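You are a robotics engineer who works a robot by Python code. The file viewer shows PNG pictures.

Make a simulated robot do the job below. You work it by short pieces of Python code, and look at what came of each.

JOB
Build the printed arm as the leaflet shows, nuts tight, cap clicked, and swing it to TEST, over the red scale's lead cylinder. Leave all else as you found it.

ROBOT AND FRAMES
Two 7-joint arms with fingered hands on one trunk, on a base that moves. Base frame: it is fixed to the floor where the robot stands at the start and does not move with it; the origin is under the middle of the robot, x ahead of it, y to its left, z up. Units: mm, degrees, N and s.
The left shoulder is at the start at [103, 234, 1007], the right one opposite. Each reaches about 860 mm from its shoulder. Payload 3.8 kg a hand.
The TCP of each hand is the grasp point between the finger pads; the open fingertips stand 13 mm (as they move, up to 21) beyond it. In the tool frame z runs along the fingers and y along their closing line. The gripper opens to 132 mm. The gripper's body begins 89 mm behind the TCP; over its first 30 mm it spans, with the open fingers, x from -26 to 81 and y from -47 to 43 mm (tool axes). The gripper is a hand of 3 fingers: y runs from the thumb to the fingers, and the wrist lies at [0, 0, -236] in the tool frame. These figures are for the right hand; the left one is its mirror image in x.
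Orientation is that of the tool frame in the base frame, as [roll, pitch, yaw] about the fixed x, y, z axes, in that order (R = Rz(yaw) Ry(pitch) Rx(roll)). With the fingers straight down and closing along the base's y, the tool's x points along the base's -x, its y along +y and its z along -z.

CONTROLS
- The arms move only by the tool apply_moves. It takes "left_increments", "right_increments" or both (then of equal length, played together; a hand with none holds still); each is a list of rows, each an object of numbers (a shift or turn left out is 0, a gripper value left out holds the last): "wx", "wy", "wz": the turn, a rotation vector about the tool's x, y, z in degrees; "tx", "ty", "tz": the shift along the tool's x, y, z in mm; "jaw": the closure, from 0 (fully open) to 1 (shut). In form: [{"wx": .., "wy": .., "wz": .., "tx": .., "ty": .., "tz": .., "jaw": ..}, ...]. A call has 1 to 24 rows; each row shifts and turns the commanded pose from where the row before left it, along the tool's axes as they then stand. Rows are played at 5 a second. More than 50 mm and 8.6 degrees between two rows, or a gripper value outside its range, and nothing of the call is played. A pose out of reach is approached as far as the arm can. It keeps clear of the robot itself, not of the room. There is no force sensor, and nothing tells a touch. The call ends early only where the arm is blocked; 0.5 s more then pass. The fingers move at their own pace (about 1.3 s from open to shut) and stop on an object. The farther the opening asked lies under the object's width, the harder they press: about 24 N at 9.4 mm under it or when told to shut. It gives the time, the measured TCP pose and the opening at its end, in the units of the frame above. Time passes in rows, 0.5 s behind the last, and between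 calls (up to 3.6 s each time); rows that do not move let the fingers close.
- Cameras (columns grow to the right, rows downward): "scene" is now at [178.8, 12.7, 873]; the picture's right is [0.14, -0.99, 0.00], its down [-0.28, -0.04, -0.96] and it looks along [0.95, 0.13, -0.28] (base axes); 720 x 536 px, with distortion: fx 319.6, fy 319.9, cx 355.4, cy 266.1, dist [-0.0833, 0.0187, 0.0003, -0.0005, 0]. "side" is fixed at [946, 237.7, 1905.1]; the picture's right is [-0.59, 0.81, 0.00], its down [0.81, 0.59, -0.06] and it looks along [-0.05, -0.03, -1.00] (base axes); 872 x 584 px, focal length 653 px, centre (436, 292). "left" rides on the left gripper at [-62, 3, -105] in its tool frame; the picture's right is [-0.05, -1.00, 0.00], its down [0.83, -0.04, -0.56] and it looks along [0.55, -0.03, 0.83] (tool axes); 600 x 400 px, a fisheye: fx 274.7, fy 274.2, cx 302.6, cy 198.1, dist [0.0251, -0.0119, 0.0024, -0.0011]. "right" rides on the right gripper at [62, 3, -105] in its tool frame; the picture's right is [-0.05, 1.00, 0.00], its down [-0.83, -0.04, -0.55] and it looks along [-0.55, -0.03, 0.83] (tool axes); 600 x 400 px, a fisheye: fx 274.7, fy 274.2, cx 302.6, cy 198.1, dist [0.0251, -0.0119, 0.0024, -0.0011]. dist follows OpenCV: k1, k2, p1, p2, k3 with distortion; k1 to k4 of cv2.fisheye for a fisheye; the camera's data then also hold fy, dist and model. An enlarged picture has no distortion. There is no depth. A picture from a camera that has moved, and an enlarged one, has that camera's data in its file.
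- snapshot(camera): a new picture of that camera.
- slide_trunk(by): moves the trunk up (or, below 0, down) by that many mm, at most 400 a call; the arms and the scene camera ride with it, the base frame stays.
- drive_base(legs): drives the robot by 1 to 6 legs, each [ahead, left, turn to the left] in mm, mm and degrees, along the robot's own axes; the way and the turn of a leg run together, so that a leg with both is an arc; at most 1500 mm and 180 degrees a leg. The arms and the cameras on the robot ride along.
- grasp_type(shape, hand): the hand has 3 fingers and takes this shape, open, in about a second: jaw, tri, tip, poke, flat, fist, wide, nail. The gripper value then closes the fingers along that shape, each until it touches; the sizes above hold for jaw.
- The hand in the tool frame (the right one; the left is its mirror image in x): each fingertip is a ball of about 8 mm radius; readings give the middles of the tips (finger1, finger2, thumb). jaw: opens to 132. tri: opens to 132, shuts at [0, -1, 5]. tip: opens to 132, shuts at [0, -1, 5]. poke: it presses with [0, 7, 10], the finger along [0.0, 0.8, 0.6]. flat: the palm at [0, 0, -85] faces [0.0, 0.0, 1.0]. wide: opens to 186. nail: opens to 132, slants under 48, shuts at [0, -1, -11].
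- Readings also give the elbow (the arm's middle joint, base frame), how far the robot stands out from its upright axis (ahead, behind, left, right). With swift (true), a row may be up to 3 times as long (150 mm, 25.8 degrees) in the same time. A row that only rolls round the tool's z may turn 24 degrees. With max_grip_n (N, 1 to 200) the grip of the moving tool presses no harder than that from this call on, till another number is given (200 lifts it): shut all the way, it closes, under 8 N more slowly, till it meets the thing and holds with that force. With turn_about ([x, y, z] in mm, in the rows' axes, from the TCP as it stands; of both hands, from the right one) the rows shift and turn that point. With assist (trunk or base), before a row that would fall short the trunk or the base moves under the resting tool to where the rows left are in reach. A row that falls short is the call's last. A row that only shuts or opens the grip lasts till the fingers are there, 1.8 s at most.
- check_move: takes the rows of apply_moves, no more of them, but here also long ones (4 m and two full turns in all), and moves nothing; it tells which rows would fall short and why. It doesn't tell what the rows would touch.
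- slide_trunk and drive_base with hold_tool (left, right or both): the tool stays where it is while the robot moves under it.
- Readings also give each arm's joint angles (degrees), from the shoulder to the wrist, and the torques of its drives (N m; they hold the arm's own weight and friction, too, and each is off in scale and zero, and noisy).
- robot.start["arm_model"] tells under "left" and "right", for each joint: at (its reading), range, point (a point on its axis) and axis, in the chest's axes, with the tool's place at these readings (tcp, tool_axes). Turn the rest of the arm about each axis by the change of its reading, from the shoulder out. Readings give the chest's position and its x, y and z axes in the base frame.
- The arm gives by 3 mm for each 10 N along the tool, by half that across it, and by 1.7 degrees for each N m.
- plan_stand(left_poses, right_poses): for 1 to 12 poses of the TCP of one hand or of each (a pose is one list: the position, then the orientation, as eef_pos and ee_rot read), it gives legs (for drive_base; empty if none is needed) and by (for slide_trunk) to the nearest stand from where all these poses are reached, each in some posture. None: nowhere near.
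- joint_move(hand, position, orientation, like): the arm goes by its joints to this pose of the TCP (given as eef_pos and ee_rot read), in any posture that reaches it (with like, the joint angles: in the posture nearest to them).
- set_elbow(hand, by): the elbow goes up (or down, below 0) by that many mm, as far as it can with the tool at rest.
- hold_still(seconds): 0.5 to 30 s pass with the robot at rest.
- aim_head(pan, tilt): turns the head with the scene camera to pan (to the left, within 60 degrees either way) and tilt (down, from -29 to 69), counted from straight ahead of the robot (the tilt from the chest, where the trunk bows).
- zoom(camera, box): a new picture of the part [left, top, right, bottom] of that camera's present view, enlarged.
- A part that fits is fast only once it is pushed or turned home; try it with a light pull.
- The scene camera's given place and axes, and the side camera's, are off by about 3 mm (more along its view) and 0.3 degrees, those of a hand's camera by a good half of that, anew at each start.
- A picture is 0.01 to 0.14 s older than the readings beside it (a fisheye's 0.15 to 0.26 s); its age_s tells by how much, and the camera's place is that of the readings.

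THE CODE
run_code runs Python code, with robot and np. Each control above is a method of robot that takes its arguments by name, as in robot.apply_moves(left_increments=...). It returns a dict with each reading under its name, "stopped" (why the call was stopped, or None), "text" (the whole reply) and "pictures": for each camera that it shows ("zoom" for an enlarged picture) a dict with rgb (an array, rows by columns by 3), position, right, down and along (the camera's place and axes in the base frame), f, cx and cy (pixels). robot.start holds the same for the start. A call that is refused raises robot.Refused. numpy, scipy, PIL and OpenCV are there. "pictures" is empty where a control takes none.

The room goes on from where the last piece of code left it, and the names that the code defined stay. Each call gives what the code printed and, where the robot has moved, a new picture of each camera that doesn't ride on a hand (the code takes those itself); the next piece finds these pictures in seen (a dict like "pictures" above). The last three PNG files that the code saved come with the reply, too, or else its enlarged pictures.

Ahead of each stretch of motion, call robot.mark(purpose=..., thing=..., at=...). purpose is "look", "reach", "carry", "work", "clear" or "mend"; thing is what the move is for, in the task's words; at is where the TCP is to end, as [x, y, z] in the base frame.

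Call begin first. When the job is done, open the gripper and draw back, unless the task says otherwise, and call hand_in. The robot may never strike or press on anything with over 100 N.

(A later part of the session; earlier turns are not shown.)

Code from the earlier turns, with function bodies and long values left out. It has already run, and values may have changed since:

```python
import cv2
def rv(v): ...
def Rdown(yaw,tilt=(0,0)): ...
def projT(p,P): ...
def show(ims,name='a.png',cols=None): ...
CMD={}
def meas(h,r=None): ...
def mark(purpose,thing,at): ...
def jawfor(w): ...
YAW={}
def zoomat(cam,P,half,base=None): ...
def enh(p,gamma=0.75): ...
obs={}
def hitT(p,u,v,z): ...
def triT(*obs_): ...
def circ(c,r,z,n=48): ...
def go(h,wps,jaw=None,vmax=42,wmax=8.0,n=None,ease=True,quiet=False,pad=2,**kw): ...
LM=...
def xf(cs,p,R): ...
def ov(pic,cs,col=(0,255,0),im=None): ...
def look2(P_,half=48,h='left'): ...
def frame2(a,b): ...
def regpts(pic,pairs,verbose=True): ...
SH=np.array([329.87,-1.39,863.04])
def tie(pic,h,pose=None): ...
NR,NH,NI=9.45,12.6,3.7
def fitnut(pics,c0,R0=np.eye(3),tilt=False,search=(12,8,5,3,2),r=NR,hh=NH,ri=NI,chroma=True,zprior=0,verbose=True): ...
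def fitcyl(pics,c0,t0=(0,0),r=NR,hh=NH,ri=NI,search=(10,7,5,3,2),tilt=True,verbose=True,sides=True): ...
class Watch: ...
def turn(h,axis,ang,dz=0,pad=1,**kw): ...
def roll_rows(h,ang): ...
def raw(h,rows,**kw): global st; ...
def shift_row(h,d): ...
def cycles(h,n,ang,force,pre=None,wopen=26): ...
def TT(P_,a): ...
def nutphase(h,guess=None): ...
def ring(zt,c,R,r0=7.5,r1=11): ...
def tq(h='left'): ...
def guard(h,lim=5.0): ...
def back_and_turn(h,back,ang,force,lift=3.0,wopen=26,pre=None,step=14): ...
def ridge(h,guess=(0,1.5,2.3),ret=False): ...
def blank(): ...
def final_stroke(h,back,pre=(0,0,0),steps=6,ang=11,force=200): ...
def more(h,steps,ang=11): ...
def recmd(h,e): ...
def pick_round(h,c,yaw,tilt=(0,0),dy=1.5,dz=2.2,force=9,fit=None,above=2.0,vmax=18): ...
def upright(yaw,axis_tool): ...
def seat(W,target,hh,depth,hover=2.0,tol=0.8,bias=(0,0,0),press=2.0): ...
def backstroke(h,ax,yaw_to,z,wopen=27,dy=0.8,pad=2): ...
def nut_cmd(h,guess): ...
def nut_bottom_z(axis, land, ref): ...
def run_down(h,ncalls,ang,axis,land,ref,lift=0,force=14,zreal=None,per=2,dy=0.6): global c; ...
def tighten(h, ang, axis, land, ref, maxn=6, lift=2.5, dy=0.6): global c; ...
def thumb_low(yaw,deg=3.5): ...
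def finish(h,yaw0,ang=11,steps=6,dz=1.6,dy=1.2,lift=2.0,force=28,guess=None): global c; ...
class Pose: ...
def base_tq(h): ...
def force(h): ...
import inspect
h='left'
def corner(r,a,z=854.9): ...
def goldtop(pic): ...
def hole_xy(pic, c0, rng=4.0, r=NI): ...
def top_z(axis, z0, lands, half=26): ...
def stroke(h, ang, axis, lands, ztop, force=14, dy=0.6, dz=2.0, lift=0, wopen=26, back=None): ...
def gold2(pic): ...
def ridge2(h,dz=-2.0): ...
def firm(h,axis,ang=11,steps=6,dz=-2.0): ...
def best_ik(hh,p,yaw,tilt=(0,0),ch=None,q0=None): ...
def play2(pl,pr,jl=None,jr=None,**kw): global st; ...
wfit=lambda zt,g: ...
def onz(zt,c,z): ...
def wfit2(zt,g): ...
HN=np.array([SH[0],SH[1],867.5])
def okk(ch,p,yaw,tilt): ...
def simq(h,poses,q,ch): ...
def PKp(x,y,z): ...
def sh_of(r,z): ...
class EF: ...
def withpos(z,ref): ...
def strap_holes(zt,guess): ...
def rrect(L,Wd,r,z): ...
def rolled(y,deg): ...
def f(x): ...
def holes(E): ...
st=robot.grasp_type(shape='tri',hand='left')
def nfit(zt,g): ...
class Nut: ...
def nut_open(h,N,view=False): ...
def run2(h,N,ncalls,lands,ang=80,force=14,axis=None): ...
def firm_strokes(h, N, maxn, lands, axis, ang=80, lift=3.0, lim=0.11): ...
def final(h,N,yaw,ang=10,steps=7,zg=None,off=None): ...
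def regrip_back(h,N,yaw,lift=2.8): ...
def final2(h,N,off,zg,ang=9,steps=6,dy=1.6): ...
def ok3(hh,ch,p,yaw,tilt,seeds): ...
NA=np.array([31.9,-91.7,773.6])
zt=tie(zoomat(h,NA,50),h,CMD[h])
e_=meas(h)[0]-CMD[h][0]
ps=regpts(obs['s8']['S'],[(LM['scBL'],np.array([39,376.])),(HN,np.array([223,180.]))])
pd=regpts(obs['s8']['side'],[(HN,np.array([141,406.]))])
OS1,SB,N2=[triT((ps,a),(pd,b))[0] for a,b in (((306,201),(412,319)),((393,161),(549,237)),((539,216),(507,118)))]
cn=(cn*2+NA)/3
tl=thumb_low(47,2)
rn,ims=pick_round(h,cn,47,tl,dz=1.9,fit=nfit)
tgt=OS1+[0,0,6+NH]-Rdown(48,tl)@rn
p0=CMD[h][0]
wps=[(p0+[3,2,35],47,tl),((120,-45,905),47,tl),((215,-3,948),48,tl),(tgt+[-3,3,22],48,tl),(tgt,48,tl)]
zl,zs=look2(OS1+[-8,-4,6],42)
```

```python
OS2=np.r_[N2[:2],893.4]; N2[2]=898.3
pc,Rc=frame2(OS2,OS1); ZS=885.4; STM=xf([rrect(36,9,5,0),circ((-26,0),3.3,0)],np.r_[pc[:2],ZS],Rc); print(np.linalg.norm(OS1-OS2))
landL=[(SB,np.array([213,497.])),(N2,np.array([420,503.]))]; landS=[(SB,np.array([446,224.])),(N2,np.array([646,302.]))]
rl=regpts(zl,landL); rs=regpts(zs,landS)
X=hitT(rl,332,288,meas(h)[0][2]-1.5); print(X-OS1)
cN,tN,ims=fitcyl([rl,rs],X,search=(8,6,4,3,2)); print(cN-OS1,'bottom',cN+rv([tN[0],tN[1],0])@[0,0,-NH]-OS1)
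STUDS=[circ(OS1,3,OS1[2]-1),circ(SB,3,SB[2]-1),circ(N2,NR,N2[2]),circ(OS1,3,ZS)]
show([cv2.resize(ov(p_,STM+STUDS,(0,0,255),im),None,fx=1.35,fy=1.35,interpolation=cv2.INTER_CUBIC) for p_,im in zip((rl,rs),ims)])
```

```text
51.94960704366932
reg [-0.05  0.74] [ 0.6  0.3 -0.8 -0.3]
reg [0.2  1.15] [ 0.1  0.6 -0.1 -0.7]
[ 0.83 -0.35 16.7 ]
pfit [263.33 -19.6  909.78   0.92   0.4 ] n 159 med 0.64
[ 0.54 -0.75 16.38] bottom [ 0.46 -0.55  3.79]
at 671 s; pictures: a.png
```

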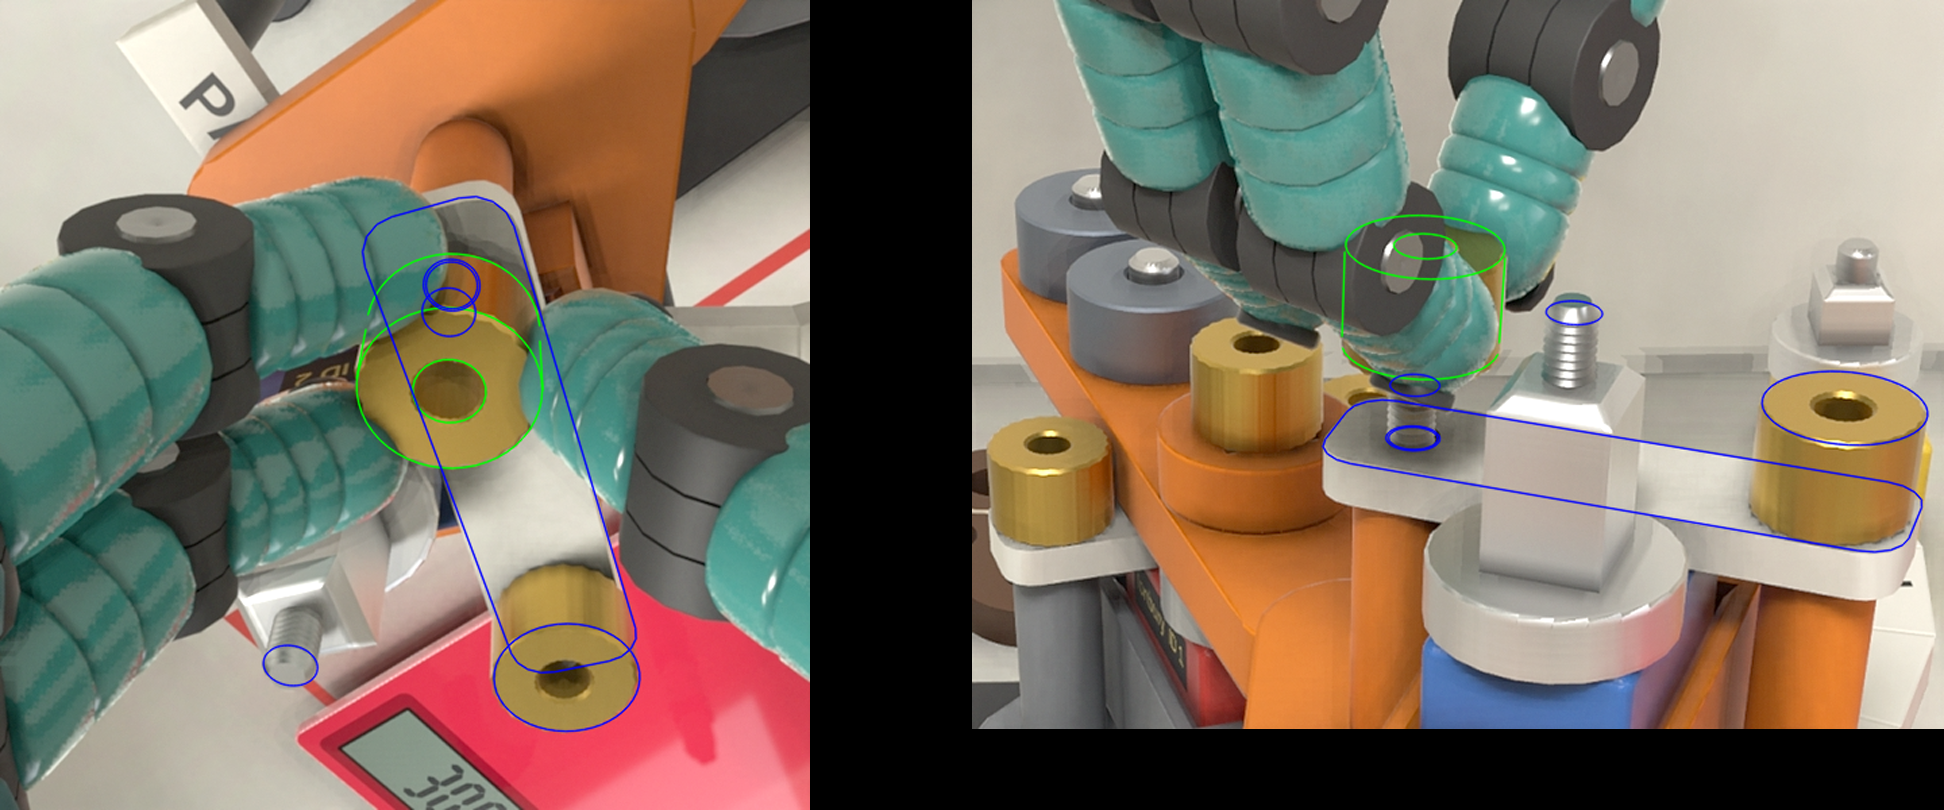

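```python
TG=OS1+[0.1,0.2,0]
W=Watch(h,OS1+[-8,-4,6],42,(zl,zs),[landL,landS],[(projT(rl,cN)[0],projT(rs,cN)[0])]); base_tq(h)
o=seat(W,TG,NH,5.0,hover=2.5,tol=1.0); print(force(h).round(1))
W.view([circ(W.X[0],NR,W.X[0][2])])
```

```text
held [263.33 -19.6  909.78] miss 0.0
  scores [0.89, 0.99, 1.0, 1.0, 0.98, 0.98]
  held [262.14 -18.56 908.62] miss 0.06
off [-0.75  0.09  2.62]
  scores [0.7, 0.98, 0.98, 0.99, 0.96, 0.91]
  held [263.56 -18.69 901.49] miss 0.37
off [ 0.67 -0.04 -4.51]
  torques [11.19, 3.51, 4.6, -2.6, 0.1, 0.06, -0.01] lag -0.2 err [-0.1 -0.1  0.7] [[-12.4, 8.8, 5.2], [12.5, 12.0, 5.0], [-0.1, -14.3, 4.0]]
[-0.7 -0.3 -2.6]
at 673 s; pictures: scene, side, a.png
```

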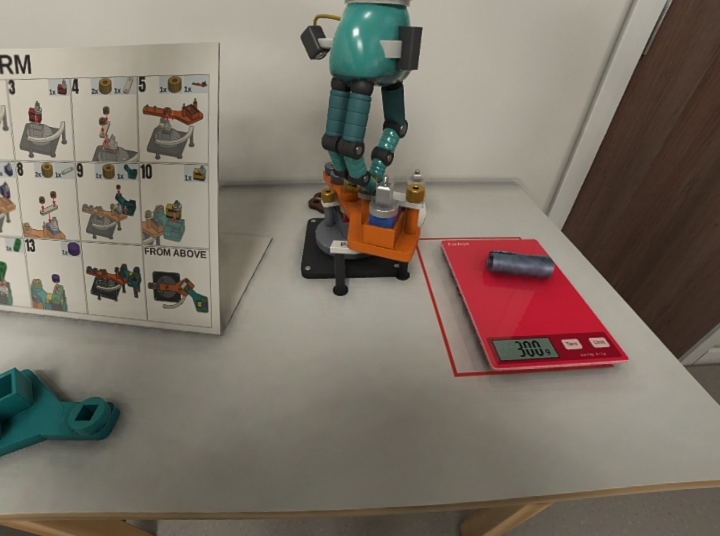

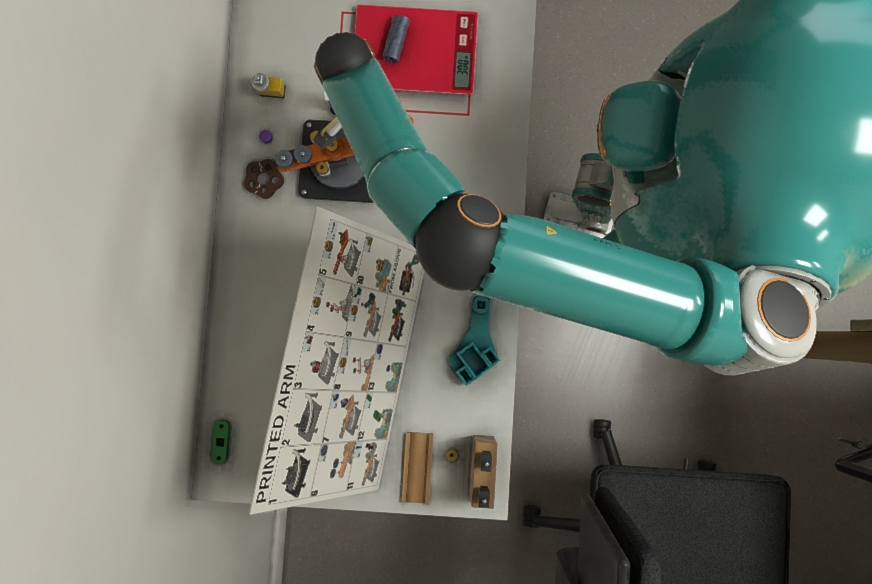

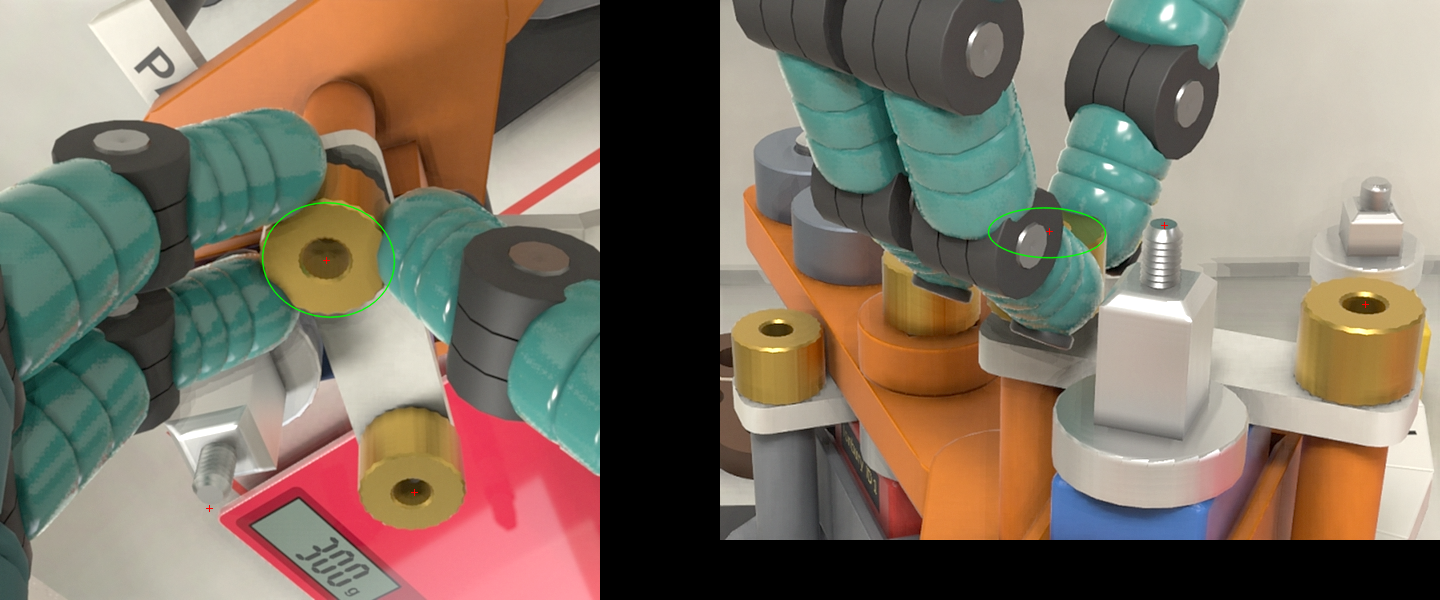

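```python
mark('work','second nut on the second strap',OS1+[0,0,8])
cc=CMD[h][0]+CMD[h][1]@np.array([0.6,1.2,1.5])
turn(h,cc,-80,dz=-0.3,pad=1,quiet=True); tq(h); guard(h)
N=Nut(); N.top0=902.1; N.ang=80; N.y0=48; N.ax=(cc[:2]+OS1[:2])/2; N.seat=885.3; N.hist=[]; N.ez=0
backstroke(h,N.ax,N.y0,903.9,dy=0.7,pad=3); guard(h)
off,top,im=nut_open(h,N)
LANDS=[(P_,W.pics[1],uv) for P_,uv in W.land[1]]; AXN=np.array([OS1[0],OS1[1],900.])
z1,nl,im2=top_z(AXN,902,LANDS,36); print(z1,nl); show([im,im2])
```

```text
torques [11.47, 2.78, 6.23, -0.42, 0.49, 0.25, 0.06] lag -0.4 err [ 1.3 -1.1 -0.5] [[-12.4, 8.8, 5.2], [13.0, 13.7, 5.6], [-0.1, -14.3, 4.0]]
  ang 80 nut off [-0.7  0.3] err [ 0.7 -0.1  1. ] tcp-top 3.0 r 3.57
901.9 2
at 679 s; pictures: scene, side, a.png
```

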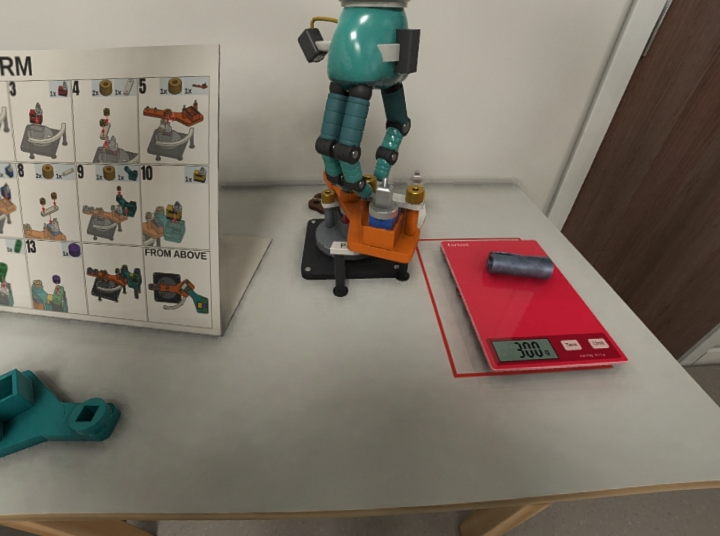

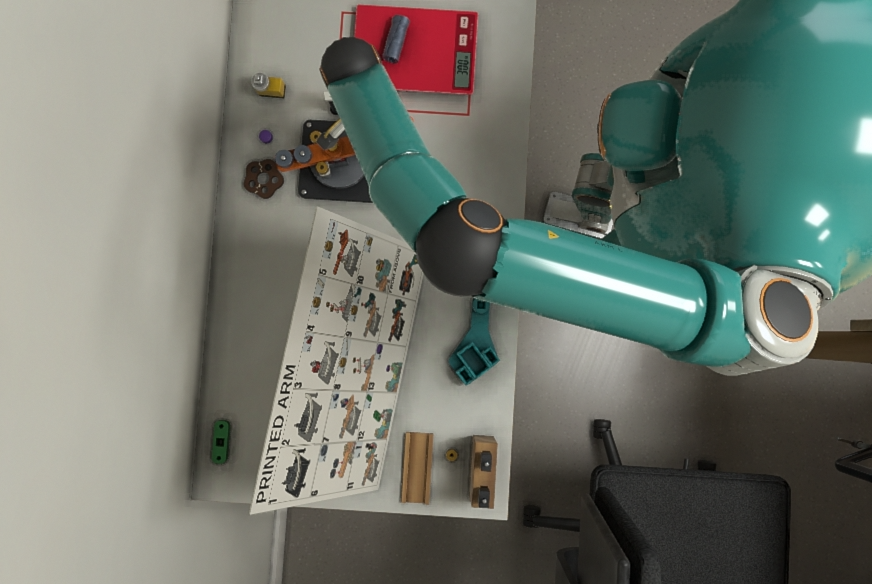

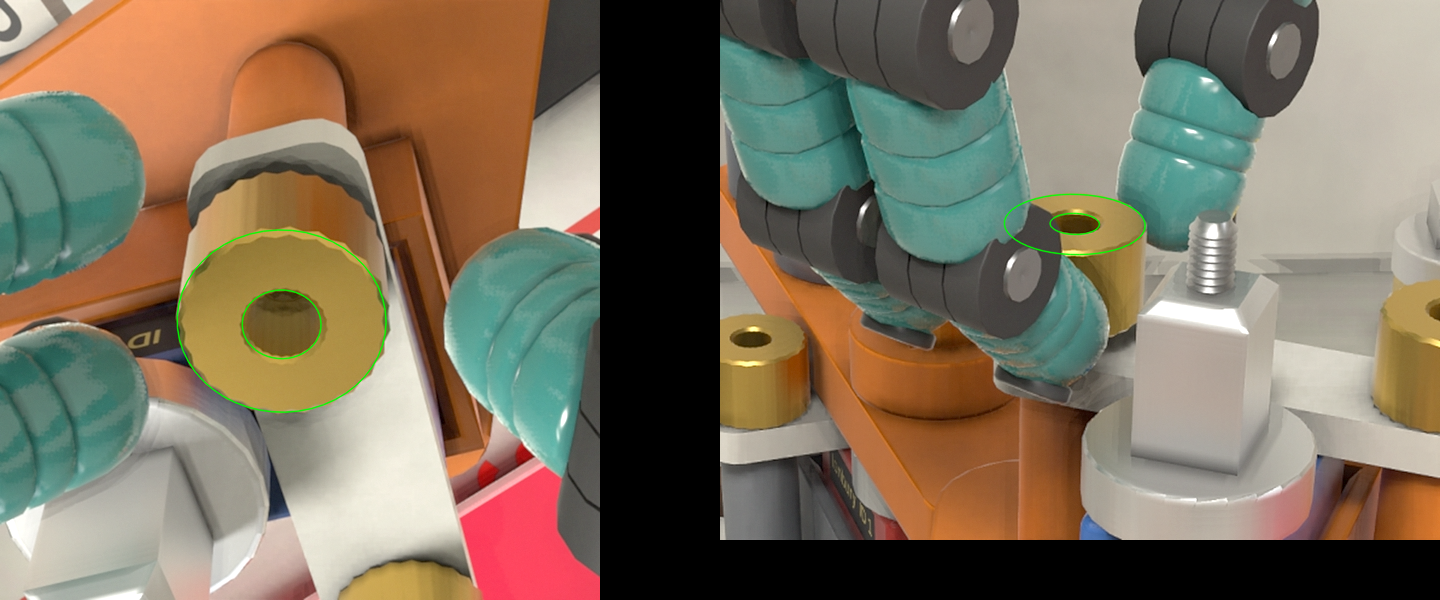

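```python
src=inspect.getsource(run2).replace('N.seat+16.6','N.seat+15.8'); exec(src)
ims=run2(h,N,9,LANDS,axis=AXN); show(ims)
```

```text
ang 240 nut off [0.2 1. ] err [ 1.2 -2.   0.2] tcp-top 2.0 r 3.51
     top 901.63 predicted 901.43 2
  ang 400 nut off [0.2 1.1] err [ 0.6  0.6 -0.4] tcp-top 2.9 r 3.53
     top 901.19 predicted 900.99 2
  ang 560 nut off [0.3 1.9] err [ 1.  -0.6 -1.1] tcp-top 2.7 r 3.54
     top 900.84 predicted 900.54 2
  ang 720 nut off [-0.4 -0. ] err [ 0.7 -0.8  1. ] tcp-top 5.6 r 3.58
     top 900.50 predicted 900.10 2
  ang 880 nut off [-0.3  1.6] err [ 0.8 -1.4 -1.5] tcp-top 3.0 r 3.60
     top 900.36 predicted 899.66 2
  ang 1040 nut off [0.5 1.2] err [-0.7 -0.7 -0.5] tcp-top 5.1 r 3.50
     top 899.91 predicted 899.21 2
  ang 1200 nut off [-0.6 -0.3] err [-0.7  1.  -0.3] tcp-top 5.7 r 3.73
     top 899.67 predicted 898.77 2
  ang 1360 nut off [-0.4 -0.6] err [-0.1 -0.5 -0.2] tcp-top 6.2 r 3.63
     top 899.12 predicted 898.32 2
  ang 1520 nut off [-0.5  1. ] err [-0.1  0.8 -0.2] tcp-top 6.5 r 3.63
     top 899.00 predicted 897.90 2
at 757 s; pictures: scene, side, a.png
```

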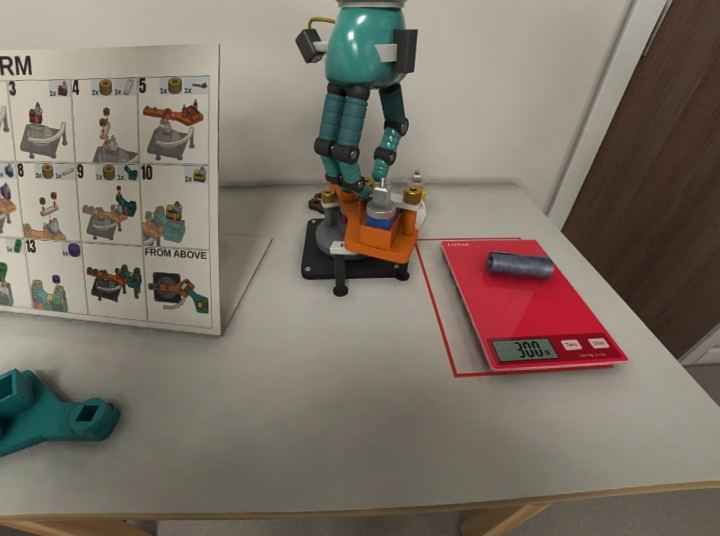

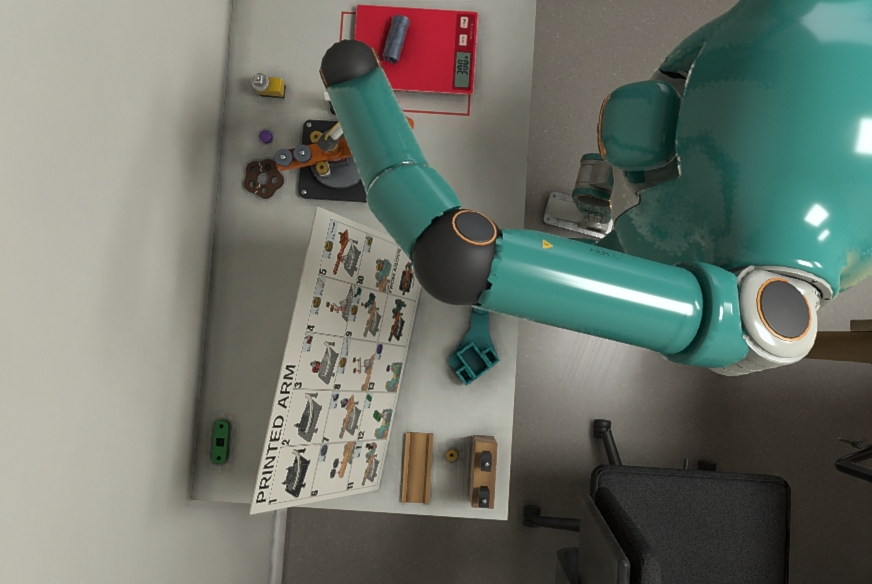

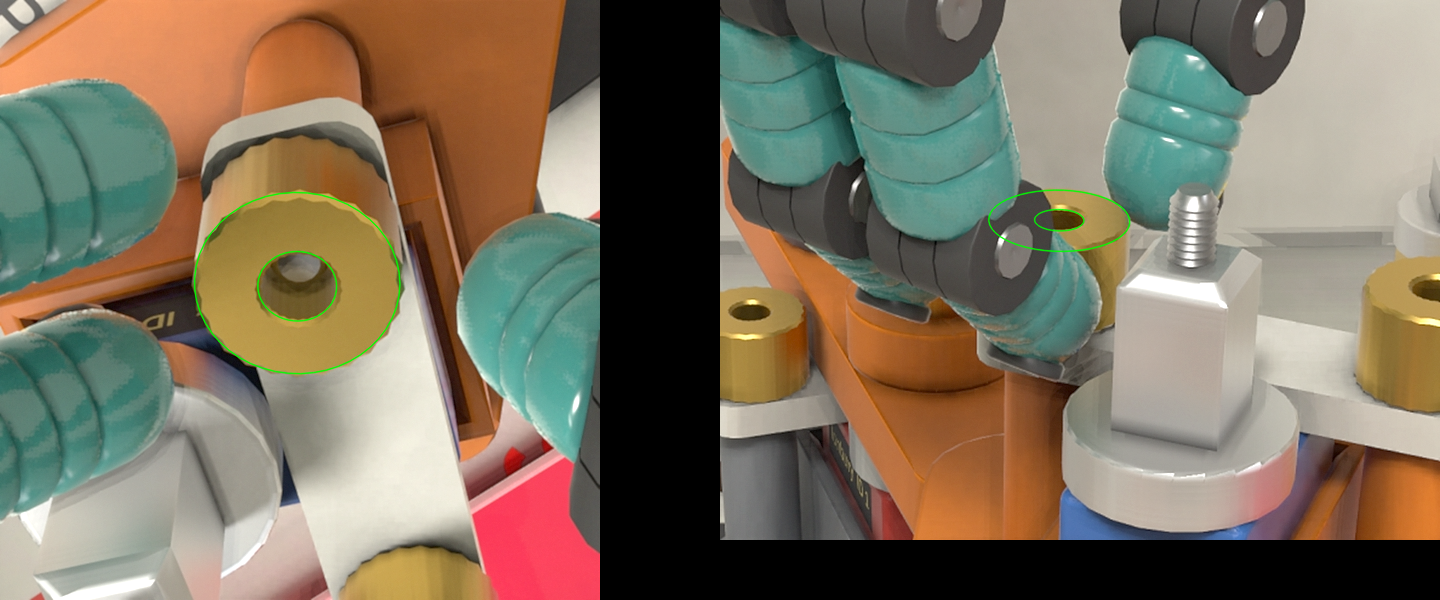

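```python
def firm_strokes(h,N,maxn,lands,axis,ang=78,lift=3.0,lim=0.11,sub=2):
    for k in range(maxn):
        top=max(N.top0-N.ang/360,N.seat+NH); zg=max(top+1.6,N.seat+14.6)
        m=np.mean(N.hist[-2:],0); d=np.r_[m*0.7 if np.linalg.norm(m)>0.8 else [0,0],0.]
        if np.any(d[:2]): N.hist=[o-d[:2] for o in N.hist]
        N.ez=0.6*N.ez+0.4*(meas(h)[0]-CMD[h][0])[2]; d[2]=zg-N.ez-CMD[h][0][2]; n=int(np.ceil(ang/sub/14))
        for j in range(sub):
            raw(h,([shift_row(h,d),dict(jaw=1.0)] if j==0 else [])+[dict(wz=ang/sub/n)]*n,max_grip_n=28); N.ang+=ang/sub; t=st[h+'_joint torques'][6]; tp_=st[h+'_fingertips']
            print('stroke',N.ang,'tq',t,'z %.1f'%meas(h)[0][2],'w',st[h+'_grip_width'],'err',(meas(h)[0]-CMD[h][0]).round(1),tp_); guard(h,5.5)
            if 0.04-t>lim or abs(tp_[0][1]-tp_[1][1])>8: return True
        raw(h,[dict(jaw=jawfor(26)),dict(tz=-lift)]+roll_rows(h,ang)+[dict(tz=0.0)]*2); guard(h,4.5); nut_open(h,N)
        if lands: print('     top %.2f'%top_z(axis,top,lands,36)[0])
    return False
N.top0=899.0+N.ang/360
print(firm_strokes(h,N,7,LANDS,AXN),YAW)
show([enh(zoomat(h,meas(h)[0]+[0,0,-4],26)),enh(zoomat('scene',AXN,36))])
```

```text
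stroke 1559.0 tq 0.0 z 901.3 w 7.3 err [-1.6 -1.9  0.4] [[-12.2, 12.4, 5.5], [12.3, 9.7, 4.4], [-0.9, -10.7, 4.6]]
stroke 1598.0 tq -0.06 z 900.9 w 7.3 err [-3.7 -1.1 -0. ] [[-12.2, 12.4, 5.5], [12.3, 9.7, 4.4], [-0.9, -10.7, 4.6]]
  ang 1598.0 nut off [0.  0.7] err [ 0.3  0.3 -0.2] tcp-top 4.9 r 3.51
     top 898.60
stroke 1637.0 tq -0.41 z 899.3 w 7.5 err [ 1.1  1.  -1.3] [[-11.9, -1.5, 0.1], [12.5, 15.0, 6.8], [-0.3, -11.2, 2.8]]
True {'left': 9.0, 'right': np.float64(-7.799999999999997)}
at 765 s; pictures: scene, side, a.png
```

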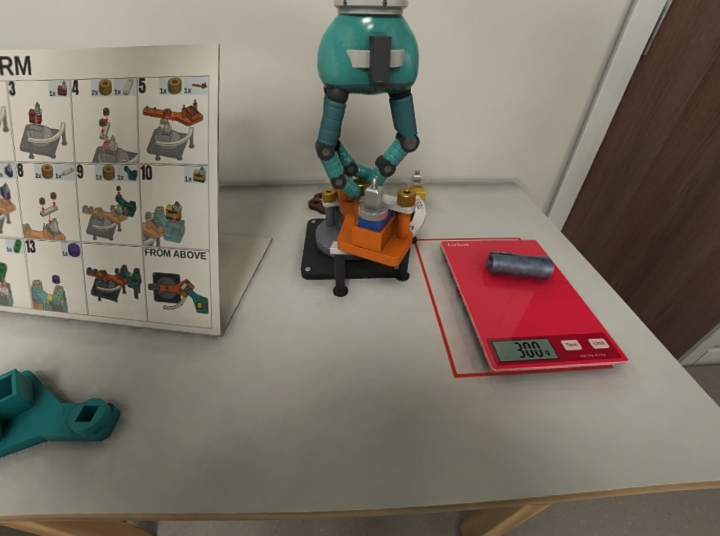

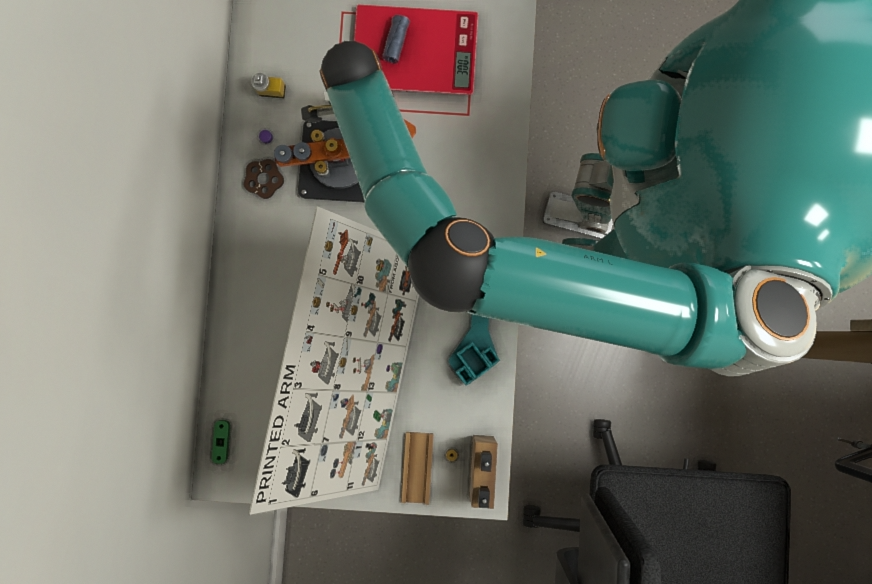

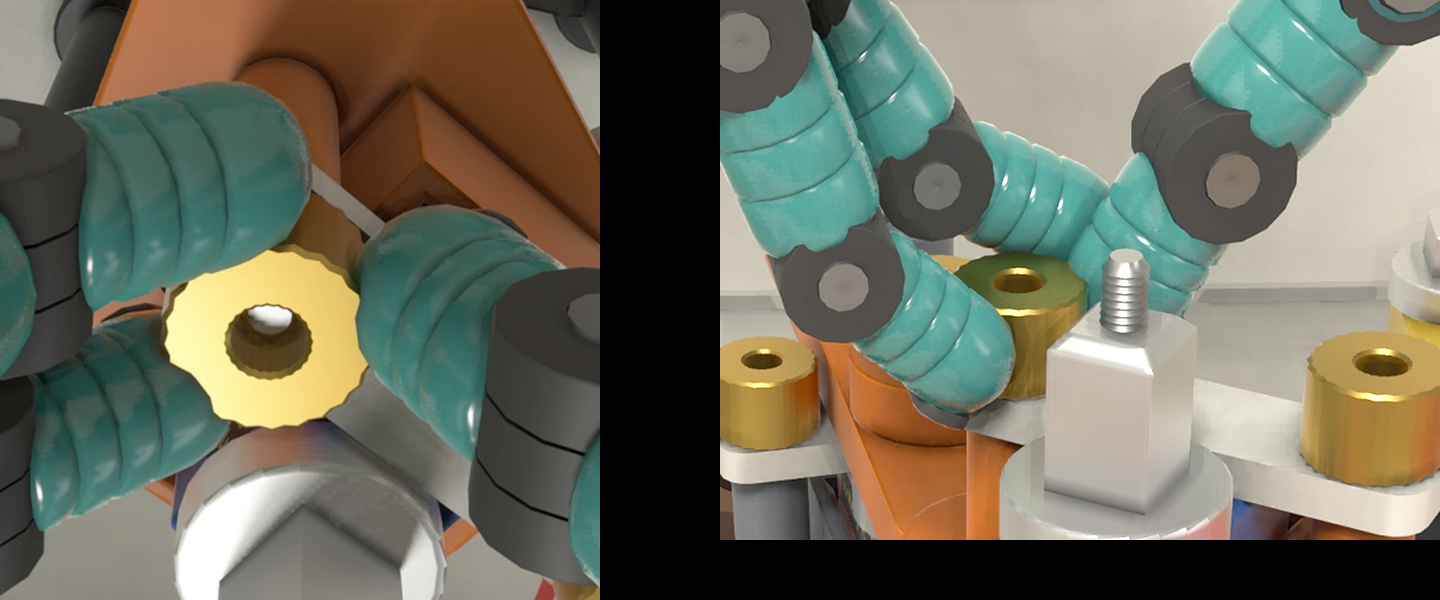

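```python
mark('mend','second nut on the second strap',OS1+[0,4,8])
raw(h,[dict(jaw=jawfor(27)),dict(tz=-3.5)]+roll_rows(h,22)+[dict(tz=0.0)]*2); guard(h,4.5)
def nut_open(h,N,rng=4.5):
    top=max(N.top0-N.ang/360,N.seat+NH); e=meas(h)[0]-CMD[h][0]
    zt=tie(zoomat(h,meas(h)[0]+[0,0,-4],26),h,CMD[h]); c,rr=hole_xy(zt,np.r_[CMD[h][0][:2],top-e[2]],rng)
    off=c-CMD[h][0]-CMD[h][1]@np.array([0,0.7,0]); N.hist.append(off[:2]); print('  ang',N.ang,'nut off',off[:2].round(1),'err',e.round(1),'tcp-top %.1f'%(meas(h)[0][2]-top),'r %.2f'%rr)
    return off,top,ov(zt,[circ(c,rr,c[2]),circ(c,NR,c[2])])
N.hist=[]; off,top,im=nut_open(h,N,8)
za=zoomat('scene',AXN+[0,5,-10],24); show([im,enh(za)])
```

```text
ang 1637.0 nut off [-0.4  6.6] err [-0.9 -0.1 -1.6] tcp-top 3.8 r 3.83
at 767 s; pictures: scene, side, a.png
```

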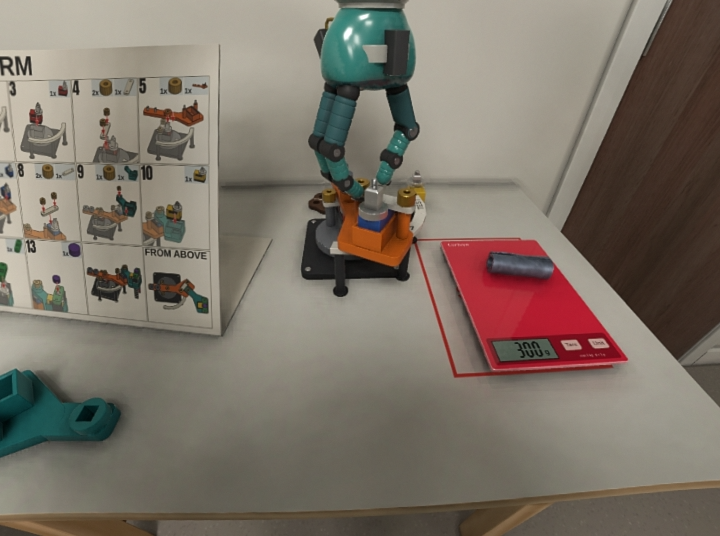

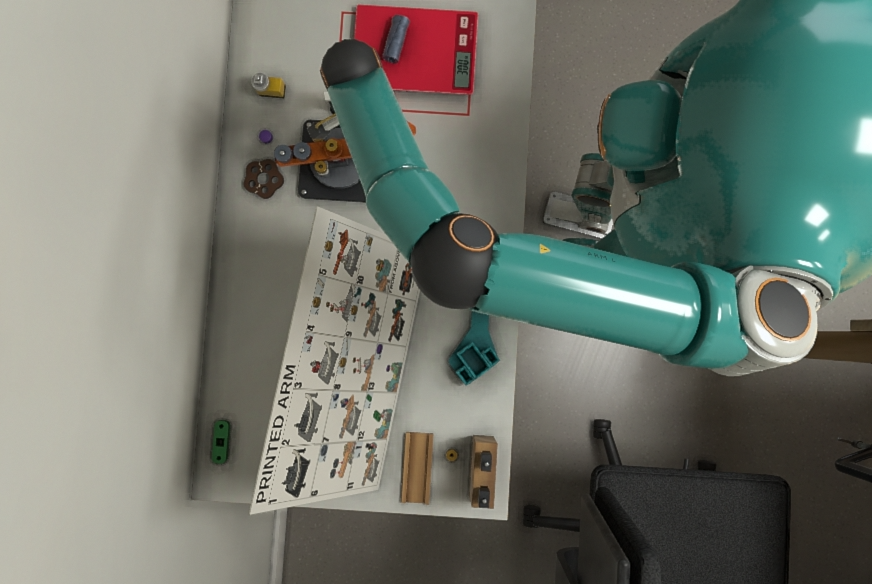

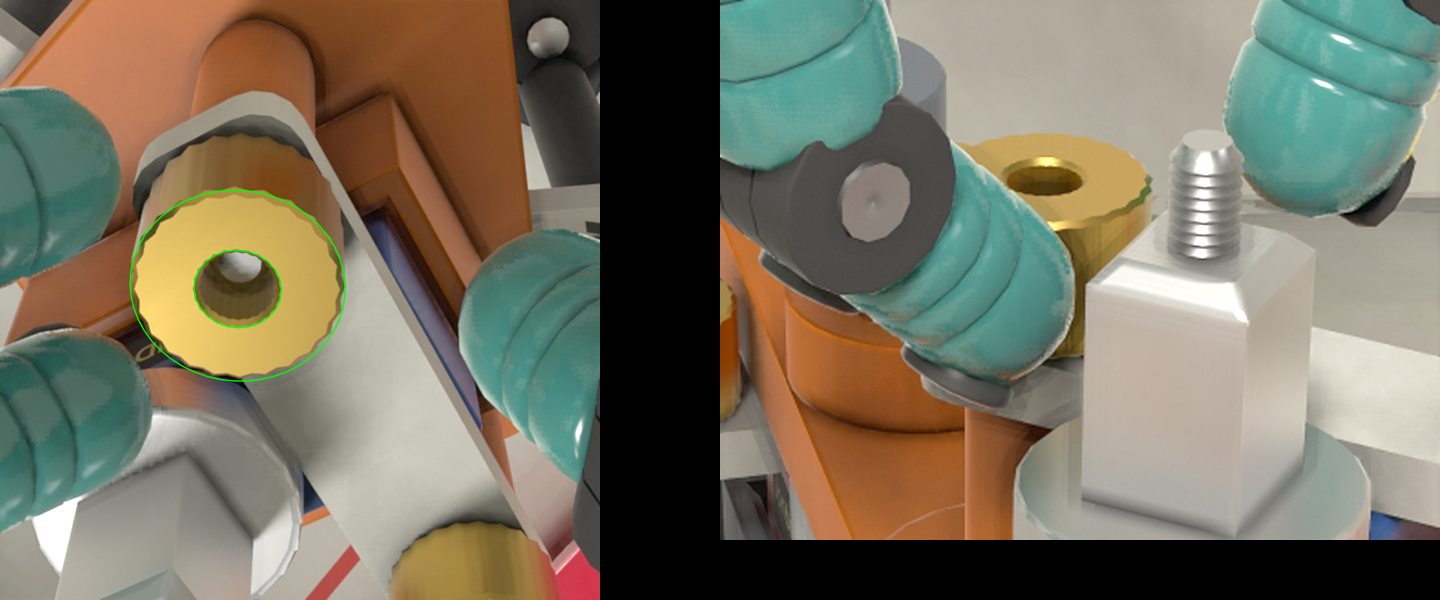

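```python
c0=CMD[h][0]+CMD[h][1]@np.array([0,0.7,0])+np.r_[off[:2],0]; p1=c0-Rdown(41)@np.array([0,0.7,0]); p1[2]=CMD[h][0][2]
go(h,[(p1,41,(0,0))],ease=False,n=2,pad=2,quiet=True); N.hist=[]; off,top,im=nut_open(h,N)
mark('work','second nut on the second strap',np.r_[c0[:2],901])
def depth_in(h):
    zt=tie(zoomat(h,meas(h)[0]+[0,0,-5],14),h,CMD[h]); return zt
def light_strokes(h,N,maxn,ang=78,lift=2.8,lim=0.085,force=15):
    for k in range(maxn):
        top=max(N.top0-N.ang/360,N.seat+NH); zg=max(top+1.7,N.seat+15.4)
        m=np.mean(N.hist[-2:],0); d=np.r_[m*0.8 if np.linalg.norm(m)>0.7 else [0,0],0.]
        if np.any(d[:2]): N.hist=[o-d[:2] for o in N.hist]
        N.ez=0.6*N.ez+0.4*(meas(h)[0]-CMD[h][0])[2]; d[2]=zg-N.ez-CMD[h][0][2]; n=int(np.ceil(ang/20))
        raw(h,[shift_row(h,d),dict(jaw=1.0)]+[dict(wz=ang/n)]*n,max_grip_n=force); N.ang+=ang*0.78; t=st[h+'_joint torques'][6]; tp_=st[h+'_fingertips']
        print('stroke tq',t,'z %.1f'%meas(h)[0][2],'w',st[h+'_grip_width'],'err',(meas(h)[0]-CMD[h][0]).round(1),tp_); guard(h,5.5)
        hit_=0.04-t>lim or abs(tp_[0][1]-tp_[1][1])>7
        raw(h,[dict(jaw=jawfor(26)),dict(tz=-lift)]+roll_rows(h,ang)+[dict(tz=0.0)]*2); guard(h,4.5); off,top,im=nut_open(h,N,6)
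        if hit_: return True,off,im
    return False,off,im
N.top0=898.6+N.ang/360
r_,off,im=light_strokes(h,N,4); print(r_)
show([im,enh(depth_in(h))])
```

```text
ang 1637.0 nut off [-1.5 -0.8] err [ 0.4 -0.7 -0.3] tcp-top 5.1 r 3.73
stroke tq -0.02 z 900.7 w 7.8 err [-1.6 -0.5 -0.3] [[-12.0, 9.5, 5.2], [11.5, 11.4, 4.8], [0.6, -14.1, 4.3]]
  ang 1697.84 nut off [0.1 1.9] err [ 1.  -1.4 -1.7] tcp-top 3.7 r 3.85
stroke tq -0.07 z 900.9 w 7.5 err [-0.4 -0.2 -0.7] [[-11.7, 6.8, 5.5], [12.1, 9.2, 4.2], [1.1, -13.1, 2.7]]
  ang 1758.6799999999998 nut off [0.1 0.9] err [-1.1 -0.3 -0.7] tcp-top 5.4 r 3.87
True
at 778 s; pictures: scene, side, a.png
```

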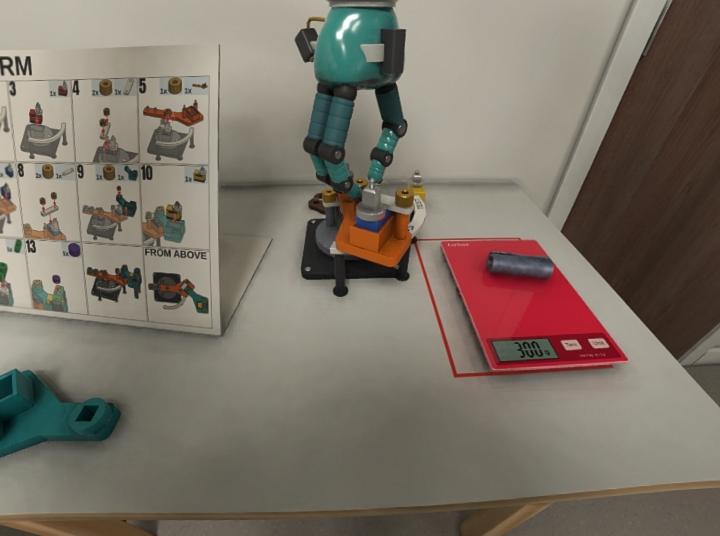

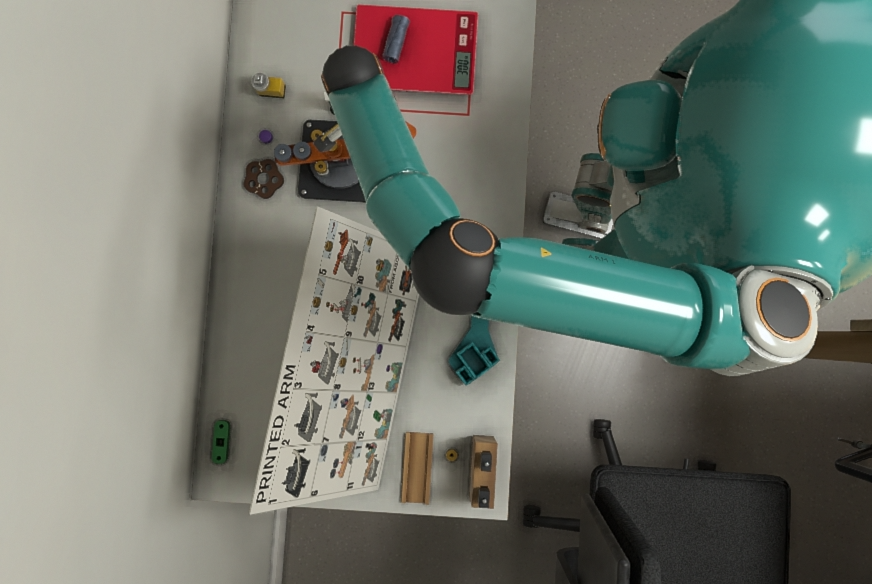

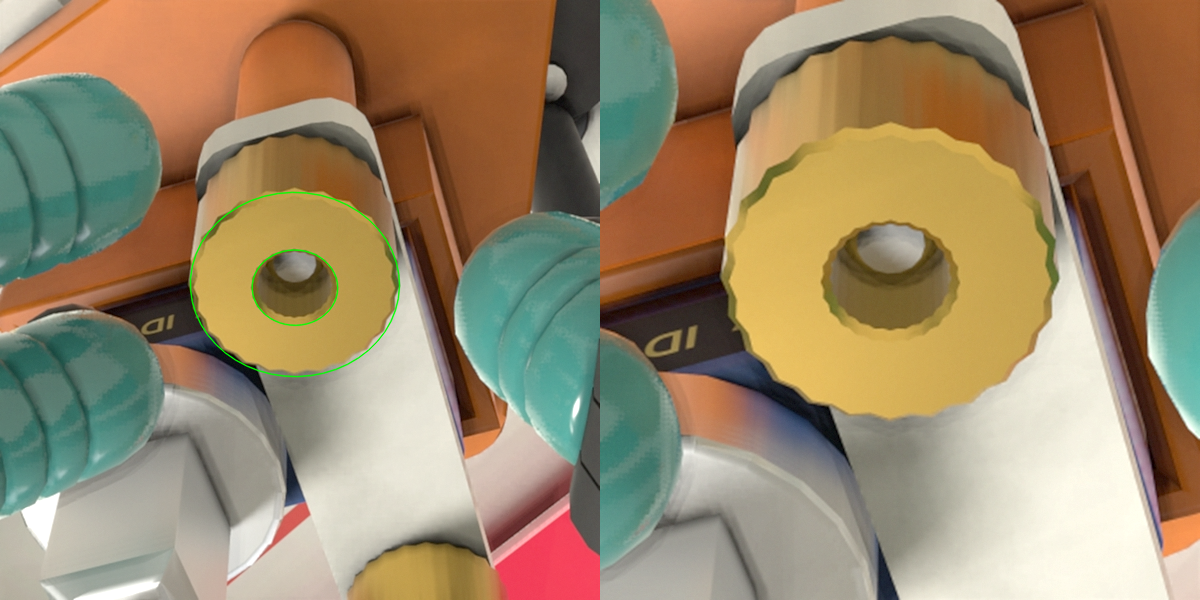

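```python
tot,still,zt=final2(h,N,off*0.8,900.3,ang=10,steps=7); print(tot,still)
show([enh(zt),enh(zoomat('scene',meas(h)[0],36))])
```

```text
torques [11.73, 3.22, 6.07, -2.23, 0.24, 0.53, 0.02] lag -0.1 err [ 1.5 -0.5 -0.6] [[-12.4, 8.5, 3.5], [11.8, 13.2, 4.9], [-0.5, -13.0, 3.7]]
  nut in tool [1.2 2.6 2. ] amp 1.24
  nut turned 2.0 of 10 amp 1.29 tq 0.02 w 9.3 z 899.2 in tool [1.  2.4 2. ] err [-0.1 -0.8 -2. ]
  nut turned 2.0 of 10 amp 1.46 tq -0.01 w 9.2 z 900.5 in tool [0.6 2.1 2. ] err [-0.4 -0.7 -0.7]
  nut turned 6.4 of 10 amp 1.69 tq -0.14 w 7.8 z 899.4 in tool [0.  2.4 2. ] err [ 0.1  0.2 -1.8]
  nut turned 8.6 of 10 amp 0.88 tq -0.16 w 7.8 z 900.6 in tool [0.  2.5 2. ] err [-0.7 -0.2 -0.6]
  nut turned 11.5 of 10 amp 0.52 tq -0.15 w 7.8 z 901.1 in tool [-0.1  2.5  2. ] err [-0.5 -0.6 -0.1]
  nut turned 2.6 of 10 amp 0.02 tq -0.28 w 7.2 z 901.9 in tool [-0.5  2.7  2. ] err [0.1 0.2 0.7]
  nut turned 6.1 of 10 amp 0.94 tq -0.07 w 6.0 z 900.4 in tool [0.1 4.6 2. ] err [-1.   0.3 -0.8]
39.215581810388436 0
at 787 s; pictures: scene, side, a.png
```

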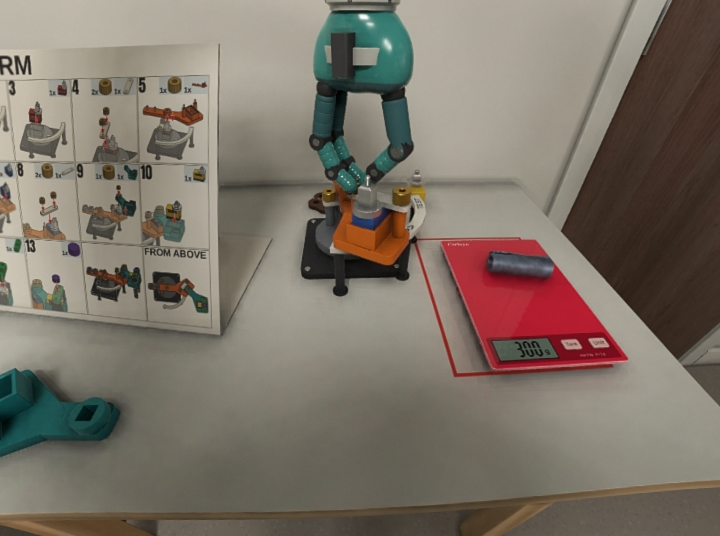

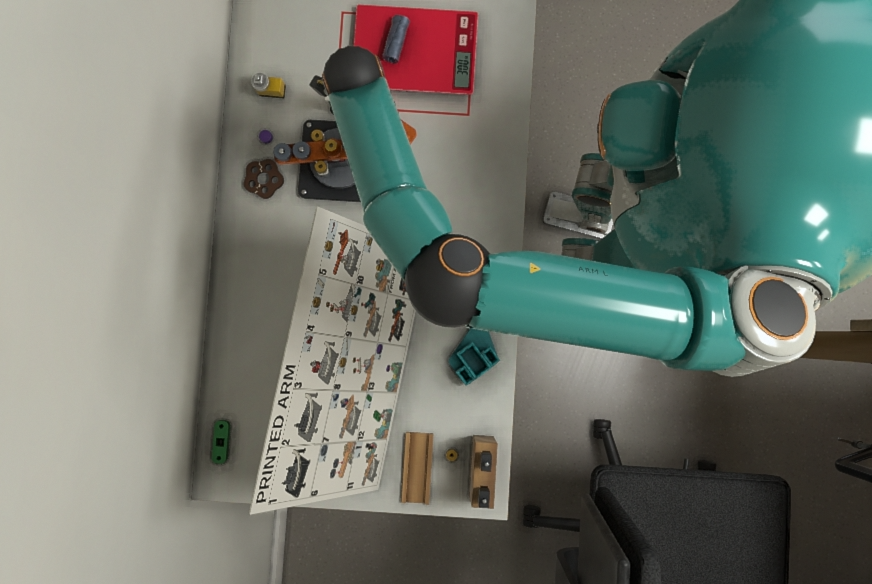

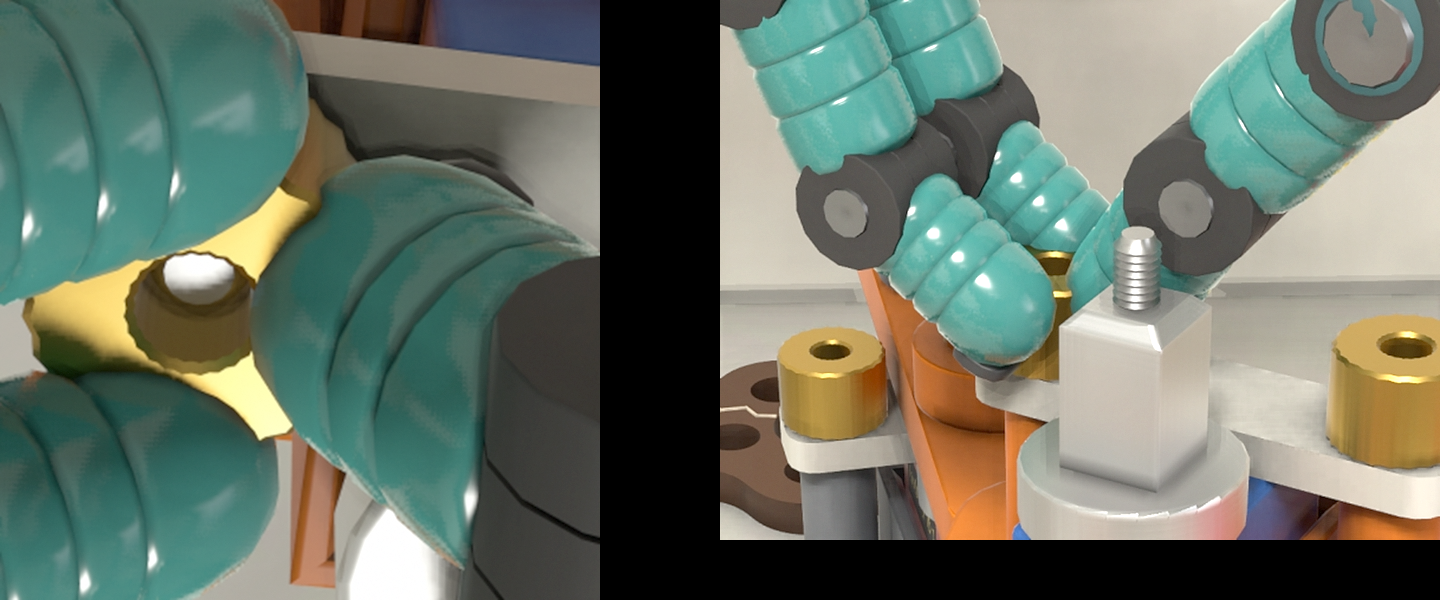

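```python
N.top0=898.0+N.ang/360
raw(h,[dict(jaw=jawfor(27)),dict(tz=-2.5)]+roll_rows(h,34-YAW[h])+[dict(tz=0.0)]*2); guard(h,4.5); off,top,im=nut_open(h,N,6); d1=enh(depth_in(h))
tot,still,zt=final2(h,N,off*0.9,899.0,ang=9,steps=7); print(tot,still)
show([d1,enh(zt),enh(zoomat('scene',meas(h)[0],36))])
```

```text
ang 1758.6799999999998 nut off [0.2 2.8] err [ 0.6 -0.7 -1.9] tcp-top 3.8 r 3.91
  torques [10.55, 2.84, 5.12, -2.68, -0.03, -0.09, 0.0] lag -0.3 err [-0.4 -1.1  0.8] [[-12.5, 5.2, 5.4], [12.2, 7.4, 5.0], [-0.6, -14.1, 2.7]]
  nut in tool [ 0.4 -0.6  2. ] amp 1.22
  nut turned 3.3 of 9 amp 1.16 tq -0.16 w 5.6 z 900.8 in tool [-0.2 -0.3  2. ] err [-0.3 -0.5  0.9]
  nut turned 11.7 of 9 amp 0.81 tq -0.1 w 3.7 z 899.2 in tool [1.4 4.2 2. ] err [ 0.5 -0.  -0.7]
  nut turned 8.4 of 9 amp 1.33 tq -0.1 w 3.7 z 899.0 in tool [0.3 3.7 2. ] err [ 1.5 -0.  -0.9]
  nut turned 3.2 of 9 amp 0.32 tq -0.1 w 2.5 z 900.5 in tool [-3.8  5.4  2. ] err [ 0.5 -1.8  0.6]
  slid off
26.54530970150661 0
at 796 s; pictures: scene, side
```

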